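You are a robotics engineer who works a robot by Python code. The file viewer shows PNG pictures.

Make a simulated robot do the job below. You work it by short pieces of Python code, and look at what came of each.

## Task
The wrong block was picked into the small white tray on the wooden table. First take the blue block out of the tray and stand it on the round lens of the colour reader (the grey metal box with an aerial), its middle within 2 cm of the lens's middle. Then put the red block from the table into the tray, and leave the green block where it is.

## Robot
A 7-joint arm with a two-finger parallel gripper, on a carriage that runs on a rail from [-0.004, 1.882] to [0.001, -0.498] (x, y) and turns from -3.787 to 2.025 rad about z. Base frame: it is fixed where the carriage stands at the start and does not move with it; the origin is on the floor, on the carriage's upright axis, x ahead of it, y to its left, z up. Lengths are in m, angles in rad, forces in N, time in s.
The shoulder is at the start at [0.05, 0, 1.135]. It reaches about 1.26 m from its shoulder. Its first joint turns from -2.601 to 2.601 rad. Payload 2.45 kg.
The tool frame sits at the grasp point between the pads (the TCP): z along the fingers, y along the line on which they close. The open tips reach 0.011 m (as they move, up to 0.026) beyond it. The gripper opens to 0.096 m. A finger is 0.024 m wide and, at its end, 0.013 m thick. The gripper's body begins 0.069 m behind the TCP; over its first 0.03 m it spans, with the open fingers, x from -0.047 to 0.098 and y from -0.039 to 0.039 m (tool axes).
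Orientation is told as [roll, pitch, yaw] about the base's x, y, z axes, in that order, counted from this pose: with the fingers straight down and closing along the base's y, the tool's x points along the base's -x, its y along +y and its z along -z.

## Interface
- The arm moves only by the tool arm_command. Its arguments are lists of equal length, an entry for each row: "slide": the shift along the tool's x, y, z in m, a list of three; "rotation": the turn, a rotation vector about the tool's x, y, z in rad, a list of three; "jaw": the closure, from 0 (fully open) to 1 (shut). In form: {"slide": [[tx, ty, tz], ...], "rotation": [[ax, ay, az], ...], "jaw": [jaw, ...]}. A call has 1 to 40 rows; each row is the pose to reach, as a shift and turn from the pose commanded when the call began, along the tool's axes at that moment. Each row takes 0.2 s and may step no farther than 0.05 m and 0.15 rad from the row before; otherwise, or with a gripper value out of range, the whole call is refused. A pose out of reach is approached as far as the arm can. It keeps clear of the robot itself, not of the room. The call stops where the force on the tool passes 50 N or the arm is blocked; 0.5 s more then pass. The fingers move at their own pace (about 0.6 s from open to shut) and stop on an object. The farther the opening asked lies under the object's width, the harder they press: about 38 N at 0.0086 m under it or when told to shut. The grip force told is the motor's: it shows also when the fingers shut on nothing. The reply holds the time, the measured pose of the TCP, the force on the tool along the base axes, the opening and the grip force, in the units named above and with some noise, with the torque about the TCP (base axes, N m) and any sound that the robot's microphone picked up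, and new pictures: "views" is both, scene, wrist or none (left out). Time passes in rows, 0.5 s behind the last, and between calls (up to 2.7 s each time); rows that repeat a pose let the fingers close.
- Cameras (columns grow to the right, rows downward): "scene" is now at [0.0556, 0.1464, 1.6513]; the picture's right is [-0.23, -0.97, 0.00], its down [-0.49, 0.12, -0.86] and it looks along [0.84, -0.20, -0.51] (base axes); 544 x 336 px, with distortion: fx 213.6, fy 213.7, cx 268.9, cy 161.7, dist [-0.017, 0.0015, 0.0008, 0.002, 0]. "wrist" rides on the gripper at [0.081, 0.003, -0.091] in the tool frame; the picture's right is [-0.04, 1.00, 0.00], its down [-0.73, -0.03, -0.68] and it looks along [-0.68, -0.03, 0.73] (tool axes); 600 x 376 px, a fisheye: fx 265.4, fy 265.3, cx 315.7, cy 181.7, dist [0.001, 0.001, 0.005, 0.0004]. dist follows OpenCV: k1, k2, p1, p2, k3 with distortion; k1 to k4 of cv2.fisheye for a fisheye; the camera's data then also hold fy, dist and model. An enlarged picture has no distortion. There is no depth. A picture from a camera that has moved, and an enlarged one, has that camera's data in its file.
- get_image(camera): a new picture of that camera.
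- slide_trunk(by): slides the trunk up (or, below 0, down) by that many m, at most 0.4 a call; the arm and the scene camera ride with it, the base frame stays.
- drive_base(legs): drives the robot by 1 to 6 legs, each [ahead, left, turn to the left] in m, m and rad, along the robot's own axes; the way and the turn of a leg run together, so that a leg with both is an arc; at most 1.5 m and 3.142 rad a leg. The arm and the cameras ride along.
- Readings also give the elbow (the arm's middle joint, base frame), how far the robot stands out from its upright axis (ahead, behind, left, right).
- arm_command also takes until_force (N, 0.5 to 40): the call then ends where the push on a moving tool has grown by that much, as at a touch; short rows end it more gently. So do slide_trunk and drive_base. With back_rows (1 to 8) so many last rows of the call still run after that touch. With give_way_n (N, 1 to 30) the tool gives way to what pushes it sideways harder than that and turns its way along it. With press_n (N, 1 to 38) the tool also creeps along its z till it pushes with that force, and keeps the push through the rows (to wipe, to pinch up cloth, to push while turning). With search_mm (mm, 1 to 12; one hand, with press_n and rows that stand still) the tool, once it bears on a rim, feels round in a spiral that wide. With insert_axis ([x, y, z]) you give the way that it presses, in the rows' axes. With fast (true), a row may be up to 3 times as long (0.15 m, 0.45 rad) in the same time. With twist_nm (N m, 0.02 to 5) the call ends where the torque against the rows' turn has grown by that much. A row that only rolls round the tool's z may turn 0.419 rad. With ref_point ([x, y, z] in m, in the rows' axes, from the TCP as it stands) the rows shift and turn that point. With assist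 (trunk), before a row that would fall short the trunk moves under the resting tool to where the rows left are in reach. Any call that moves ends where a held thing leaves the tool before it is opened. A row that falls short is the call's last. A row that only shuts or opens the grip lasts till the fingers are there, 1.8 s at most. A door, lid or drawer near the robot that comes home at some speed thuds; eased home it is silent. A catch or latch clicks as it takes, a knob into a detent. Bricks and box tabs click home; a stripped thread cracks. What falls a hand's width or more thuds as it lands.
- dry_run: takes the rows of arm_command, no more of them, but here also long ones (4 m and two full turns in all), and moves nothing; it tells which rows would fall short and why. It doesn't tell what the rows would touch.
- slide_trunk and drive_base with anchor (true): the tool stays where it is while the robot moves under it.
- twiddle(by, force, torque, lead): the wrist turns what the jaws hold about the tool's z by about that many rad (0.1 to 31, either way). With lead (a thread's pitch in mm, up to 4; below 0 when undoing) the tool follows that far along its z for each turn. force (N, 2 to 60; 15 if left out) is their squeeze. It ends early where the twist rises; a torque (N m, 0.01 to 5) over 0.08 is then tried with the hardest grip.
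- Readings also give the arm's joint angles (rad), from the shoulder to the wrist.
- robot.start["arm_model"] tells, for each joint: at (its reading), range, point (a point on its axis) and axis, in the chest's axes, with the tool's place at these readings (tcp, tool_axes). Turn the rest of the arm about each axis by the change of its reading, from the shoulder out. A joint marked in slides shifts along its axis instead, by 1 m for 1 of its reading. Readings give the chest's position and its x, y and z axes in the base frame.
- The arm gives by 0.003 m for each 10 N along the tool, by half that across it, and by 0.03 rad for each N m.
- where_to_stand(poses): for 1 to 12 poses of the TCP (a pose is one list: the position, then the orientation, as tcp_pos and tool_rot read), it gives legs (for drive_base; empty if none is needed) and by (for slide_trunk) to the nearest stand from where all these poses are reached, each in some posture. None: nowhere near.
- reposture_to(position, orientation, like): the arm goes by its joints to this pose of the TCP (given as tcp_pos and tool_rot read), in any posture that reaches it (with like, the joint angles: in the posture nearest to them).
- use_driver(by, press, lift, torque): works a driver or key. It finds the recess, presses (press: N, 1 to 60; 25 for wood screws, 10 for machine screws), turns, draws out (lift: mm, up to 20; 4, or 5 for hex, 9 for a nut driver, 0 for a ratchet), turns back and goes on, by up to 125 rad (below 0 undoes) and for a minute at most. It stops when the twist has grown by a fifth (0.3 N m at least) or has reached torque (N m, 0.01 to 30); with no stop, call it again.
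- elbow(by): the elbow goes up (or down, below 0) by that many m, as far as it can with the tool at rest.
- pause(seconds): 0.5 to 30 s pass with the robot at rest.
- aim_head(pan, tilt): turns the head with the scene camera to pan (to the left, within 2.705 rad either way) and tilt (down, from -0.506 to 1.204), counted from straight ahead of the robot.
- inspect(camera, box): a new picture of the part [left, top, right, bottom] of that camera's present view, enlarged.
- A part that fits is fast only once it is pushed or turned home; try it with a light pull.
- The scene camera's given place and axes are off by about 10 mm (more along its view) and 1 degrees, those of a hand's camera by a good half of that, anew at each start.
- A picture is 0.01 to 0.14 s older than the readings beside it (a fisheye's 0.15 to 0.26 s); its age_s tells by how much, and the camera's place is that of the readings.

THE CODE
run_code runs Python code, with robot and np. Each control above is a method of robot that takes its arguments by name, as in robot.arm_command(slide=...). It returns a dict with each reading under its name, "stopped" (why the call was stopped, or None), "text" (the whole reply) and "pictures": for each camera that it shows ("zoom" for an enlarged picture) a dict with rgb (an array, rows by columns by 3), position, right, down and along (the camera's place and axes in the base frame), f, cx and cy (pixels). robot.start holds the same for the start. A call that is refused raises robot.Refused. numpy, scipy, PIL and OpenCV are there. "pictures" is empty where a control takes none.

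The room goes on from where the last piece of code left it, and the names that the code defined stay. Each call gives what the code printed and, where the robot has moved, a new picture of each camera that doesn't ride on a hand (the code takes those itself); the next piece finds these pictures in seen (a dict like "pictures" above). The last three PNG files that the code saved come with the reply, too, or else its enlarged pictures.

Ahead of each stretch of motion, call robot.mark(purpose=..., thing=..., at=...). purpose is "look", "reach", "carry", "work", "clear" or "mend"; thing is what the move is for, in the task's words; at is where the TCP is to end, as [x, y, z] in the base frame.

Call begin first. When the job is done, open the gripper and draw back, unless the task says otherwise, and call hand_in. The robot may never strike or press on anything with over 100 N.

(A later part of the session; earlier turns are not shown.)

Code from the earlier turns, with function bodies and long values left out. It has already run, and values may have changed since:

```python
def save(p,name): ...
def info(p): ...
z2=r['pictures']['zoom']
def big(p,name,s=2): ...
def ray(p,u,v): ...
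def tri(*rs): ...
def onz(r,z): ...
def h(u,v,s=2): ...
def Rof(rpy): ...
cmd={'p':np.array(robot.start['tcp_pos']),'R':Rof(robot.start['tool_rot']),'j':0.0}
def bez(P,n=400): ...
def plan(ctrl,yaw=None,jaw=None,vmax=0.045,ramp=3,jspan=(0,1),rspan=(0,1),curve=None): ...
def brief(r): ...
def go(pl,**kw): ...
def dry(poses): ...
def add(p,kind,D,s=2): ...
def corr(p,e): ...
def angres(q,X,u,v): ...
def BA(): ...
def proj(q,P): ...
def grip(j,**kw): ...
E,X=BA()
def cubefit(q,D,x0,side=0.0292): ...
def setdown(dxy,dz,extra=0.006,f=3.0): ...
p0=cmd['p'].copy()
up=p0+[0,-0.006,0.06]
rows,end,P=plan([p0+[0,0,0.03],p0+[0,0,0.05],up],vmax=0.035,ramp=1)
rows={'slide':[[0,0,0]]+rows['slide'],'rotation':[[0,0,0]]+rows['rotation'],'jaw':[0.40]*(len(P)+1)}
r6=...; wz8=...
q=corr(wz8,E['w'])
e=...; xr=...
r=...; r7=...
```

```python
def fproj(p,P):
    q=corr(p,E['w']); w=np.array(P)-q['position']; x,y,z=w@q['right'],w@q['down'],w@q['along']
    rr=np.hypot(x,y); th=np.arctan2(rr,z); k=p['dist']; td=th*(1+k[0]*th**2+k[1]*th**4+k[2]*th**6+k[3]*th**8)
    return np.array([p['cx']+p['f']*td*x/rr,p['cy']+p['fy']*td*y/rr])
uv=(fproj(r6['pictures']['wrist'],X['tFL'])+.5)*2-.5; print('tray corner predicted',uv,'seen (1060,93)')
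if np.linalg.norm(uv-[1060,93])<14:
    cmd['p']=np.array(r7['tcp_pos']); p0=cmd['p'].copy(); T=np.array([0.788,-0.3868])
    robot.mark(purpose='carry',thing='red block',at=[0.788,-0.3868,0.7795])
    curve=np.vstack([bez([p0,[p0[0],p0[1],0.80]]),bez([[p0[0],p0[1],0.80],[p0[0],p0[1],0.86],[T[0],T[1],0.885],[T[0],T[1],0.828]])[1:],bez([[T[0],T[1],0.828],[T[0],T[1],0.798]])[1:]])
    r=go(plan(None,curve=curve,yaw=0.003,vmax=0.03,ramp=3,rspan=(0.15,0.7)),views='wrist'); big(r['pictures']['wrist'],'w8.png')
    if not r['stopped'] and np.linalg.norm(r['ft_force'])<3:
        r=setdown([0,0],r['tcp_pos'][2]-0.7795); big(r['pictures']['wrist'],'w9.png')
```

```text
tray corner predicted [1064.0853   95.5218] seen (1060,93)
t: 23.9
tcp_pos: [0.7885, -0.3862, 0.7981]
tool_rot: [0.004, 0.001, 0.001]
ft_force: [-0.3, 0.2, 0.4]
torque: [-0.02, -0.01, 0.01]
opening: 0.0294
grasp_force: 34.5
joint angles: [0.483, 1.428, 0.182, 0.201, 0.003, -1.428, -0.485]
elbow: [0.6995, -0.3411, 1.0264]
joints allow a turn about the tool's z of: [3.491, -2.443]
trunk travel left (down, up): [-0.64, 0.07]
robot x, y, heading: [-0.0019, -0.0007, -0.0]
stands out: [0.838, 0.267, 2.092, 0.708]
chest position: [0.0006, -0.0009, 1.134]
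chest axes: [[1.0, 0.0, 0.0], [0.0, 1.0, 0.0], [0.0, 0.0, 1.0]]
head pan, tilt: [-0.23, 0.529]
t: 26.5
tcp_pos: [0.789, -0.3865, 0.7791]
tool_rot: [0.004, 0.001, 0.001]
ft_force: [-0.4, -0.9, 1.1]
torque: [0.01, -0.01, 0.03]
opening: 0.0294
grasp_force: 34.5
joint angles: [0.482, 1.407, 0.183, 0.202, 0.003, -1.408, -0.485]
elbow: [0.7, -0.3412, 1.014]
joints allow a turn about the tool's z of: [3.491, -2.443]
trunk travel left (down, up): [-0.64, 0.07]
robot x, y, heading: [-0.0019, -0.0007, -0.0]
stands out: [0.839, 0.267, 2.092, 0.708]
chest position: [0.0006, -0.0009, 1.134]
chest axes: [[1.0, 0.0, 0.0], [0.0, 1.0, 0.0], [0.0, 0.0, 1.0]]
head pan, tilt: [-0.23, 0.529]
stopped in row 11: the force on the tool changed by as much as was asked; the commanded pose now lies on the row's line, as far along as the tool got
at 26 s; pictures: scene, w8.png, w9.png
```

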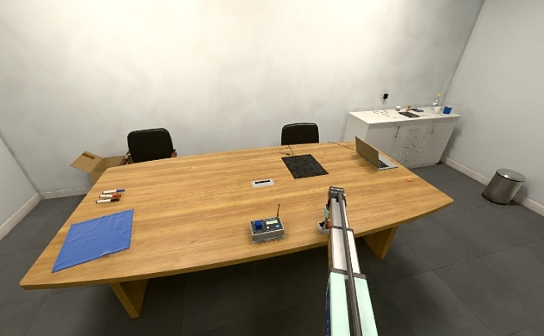

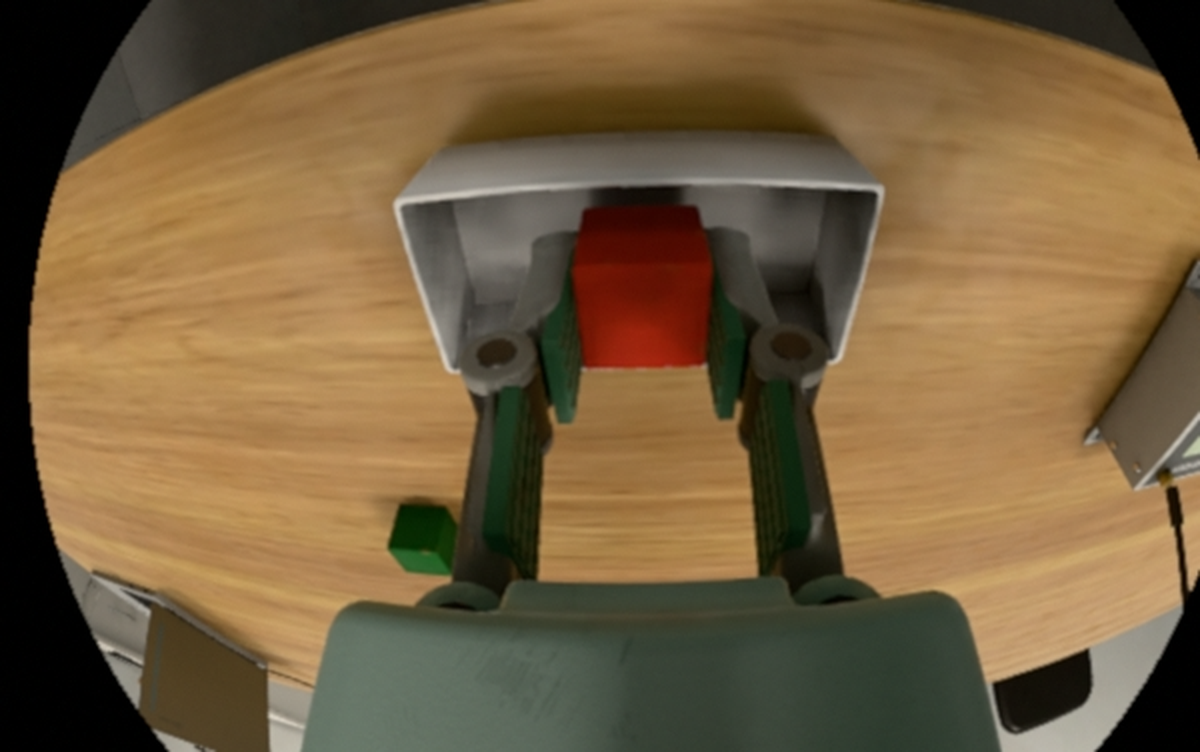

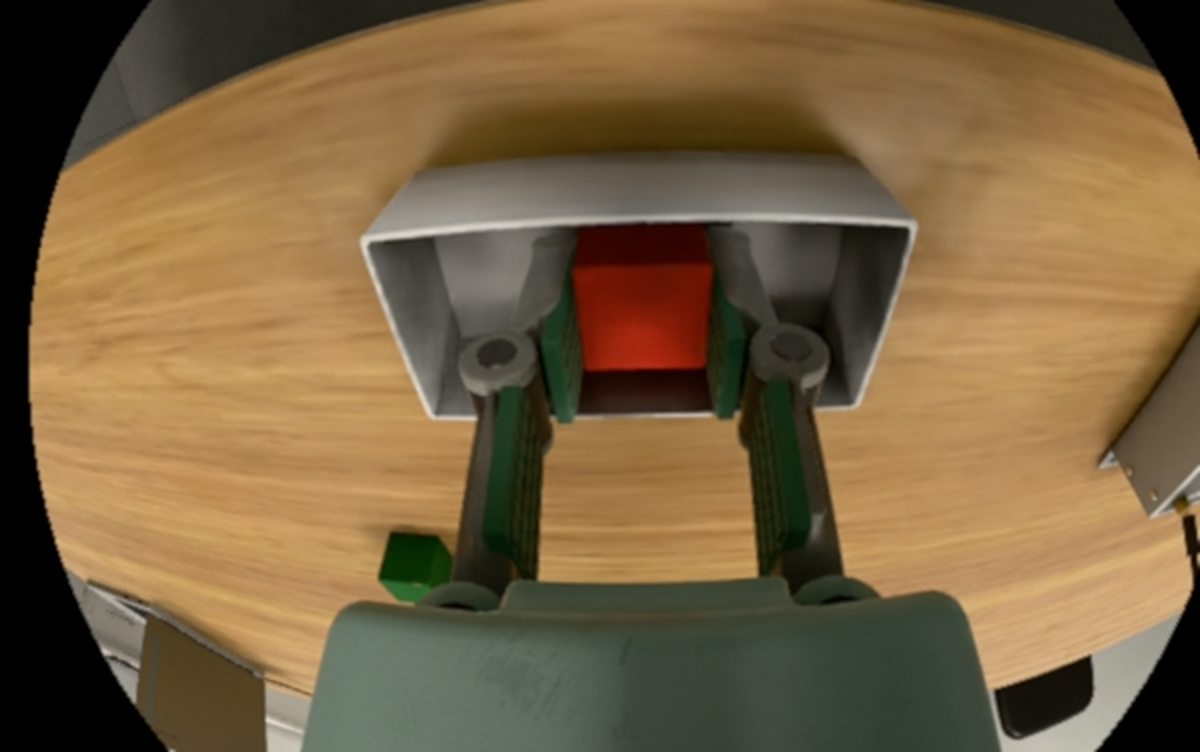

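```python
p0=cmd['p'].copy(); fin=[0.68,-0.41,0.95]
robot.mark(purpose='clear',thing='red block',at=fin)
cmd['j']=0.43
curve=np.vstack([bez([p0,p0+[0,0,0.06]]),bez([p0+[0,0,0.06],p0+[0,0,0.14],fin])[1:]])
rows,end,P=plan(None,curve=curve,jaw=0.0,jspan=(0.4,0.95),vmax=0.04,ramp=2)
rows={'slide':[[0,0,0]]+rows['slide'],'rotation':[[0,0,0]]+rows['rotation'],'jaw':[0.43]+[max(0.0,j) for j in rows['jaw']]}
r=go((rows,end,P),views='wrist'); big(r['pictures']['wrist'],'w10.png')
r=robot.inspect(camera='scene',box=[235,185,355,255]); big(r['pictures']['zoom'],'f0.png')
r=robot.inspect(camera='scene',box=[240,200,295,248]); f2=r['pictures']['zoom']; big(f2,'f2.png')
```

```text
t: 29.0
tcp_pos: [0.6804, -0.408, 0.9512]
tool_rot: [0.003, -0.002, 0.002]
ft_force: [0.1, -0.2, -0.3]
torque: [-0.01, 0.01, -0.01]
opening: 0.0956
grasp_force: 0.1
joint angles: [0.576, 1.614, 0.138, 0.155, 0.003, -1.613, -0.579]
elbow: [0.5933, -0.3555, 1.1628]
joints allow a turn about the tool's z of: [3.491, -2.443]
trunk travel left (down, up): [-0.64, 0.07]
robot x, y, heading: [-0.0019, -0.0007, -0.0]
stands out: [0.732, 0.267, 2.092, 0.708]
chest position: [0.0006, -0.0009, 1.134]
chest axes: [[1.0, 0.0, 0.0], [0.0, 1.0, 0.0], [0.0, 0.0, 1.0]]
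head pan, tilt: [-0.23, 0.529]
at 29 s; pictures: scene, w10.png, f0.png, f2.png
```

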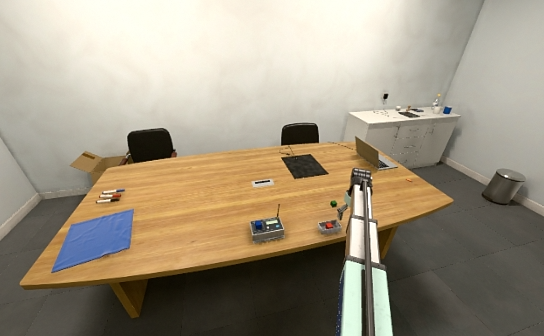

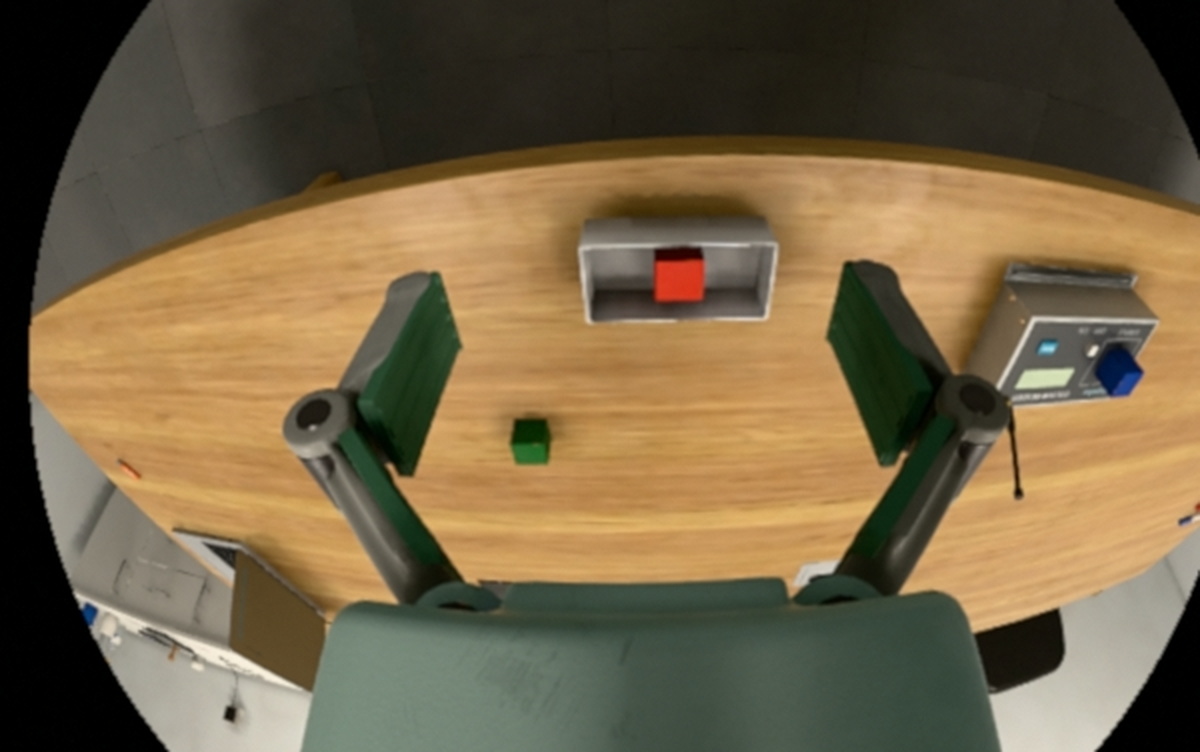

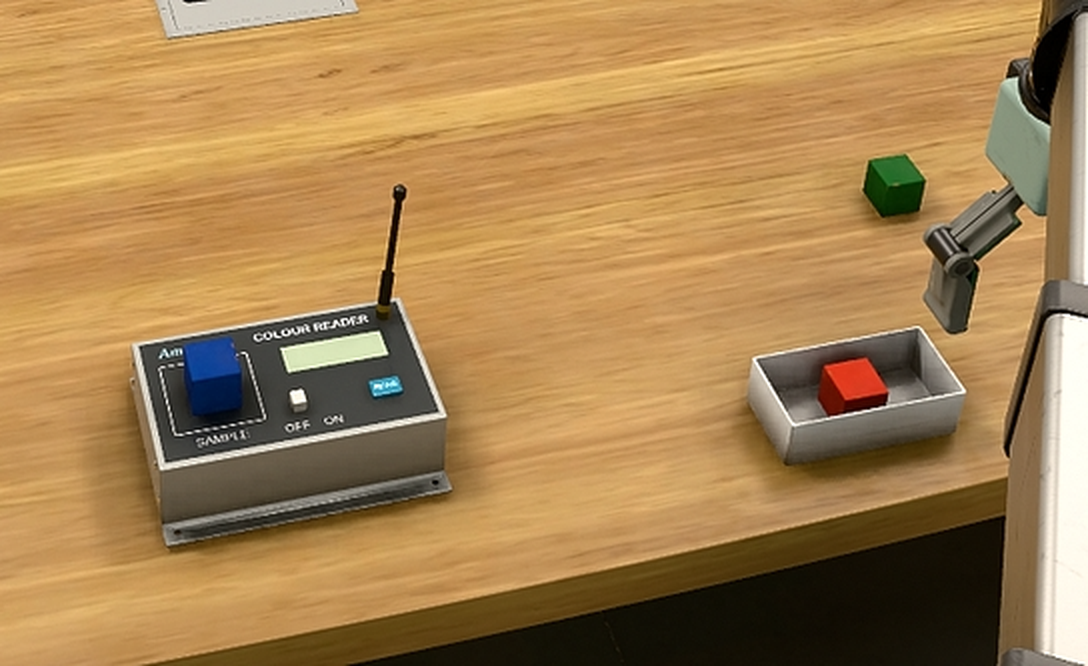

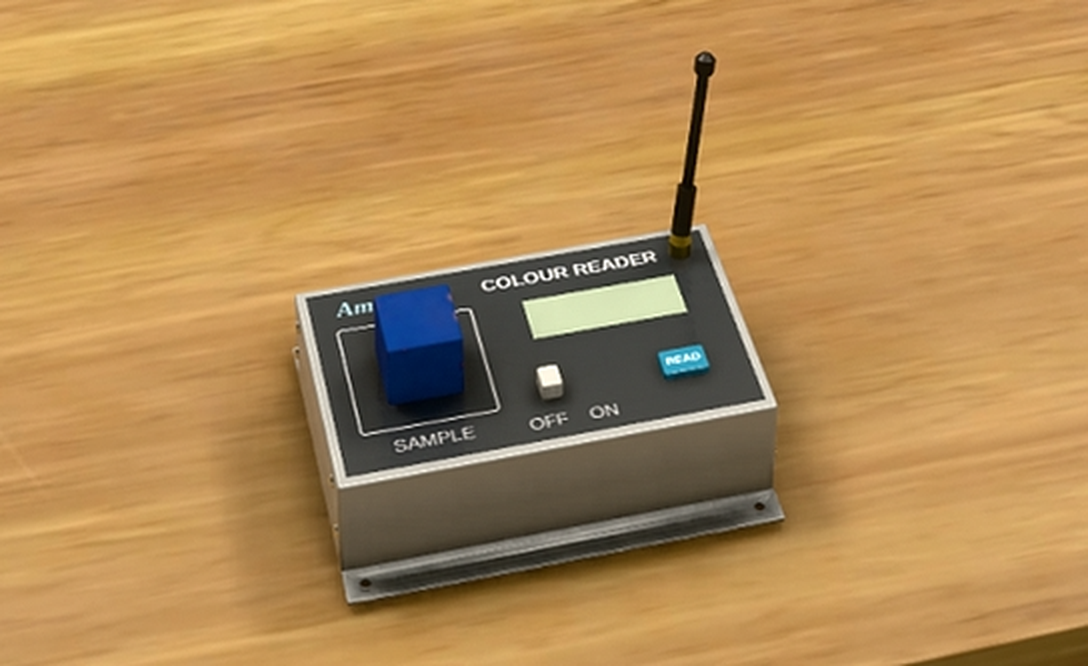

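```python
q=corr(f2,E['s']); zl=X['lens'][2]
top=np.mean([onz(ray(q,*h(*uv)),zl+0.03) for uv in[(374,294),(449,284),(463,341),(386,353)]],0)
L=onz(ray(corr(z2,E['s']),208.5,184),zl); print(top,L,np.linalg.norm((top-L)[:2]))
```

```text
[ 0.8458 -0.0004  0.8242] [ 0.8489 -0.0003  0.7942] 0.003048689340677808
at 29 s; pictures: none, as the robot has not moved
```

Request:
hand_in()

```text
Handed in.
```

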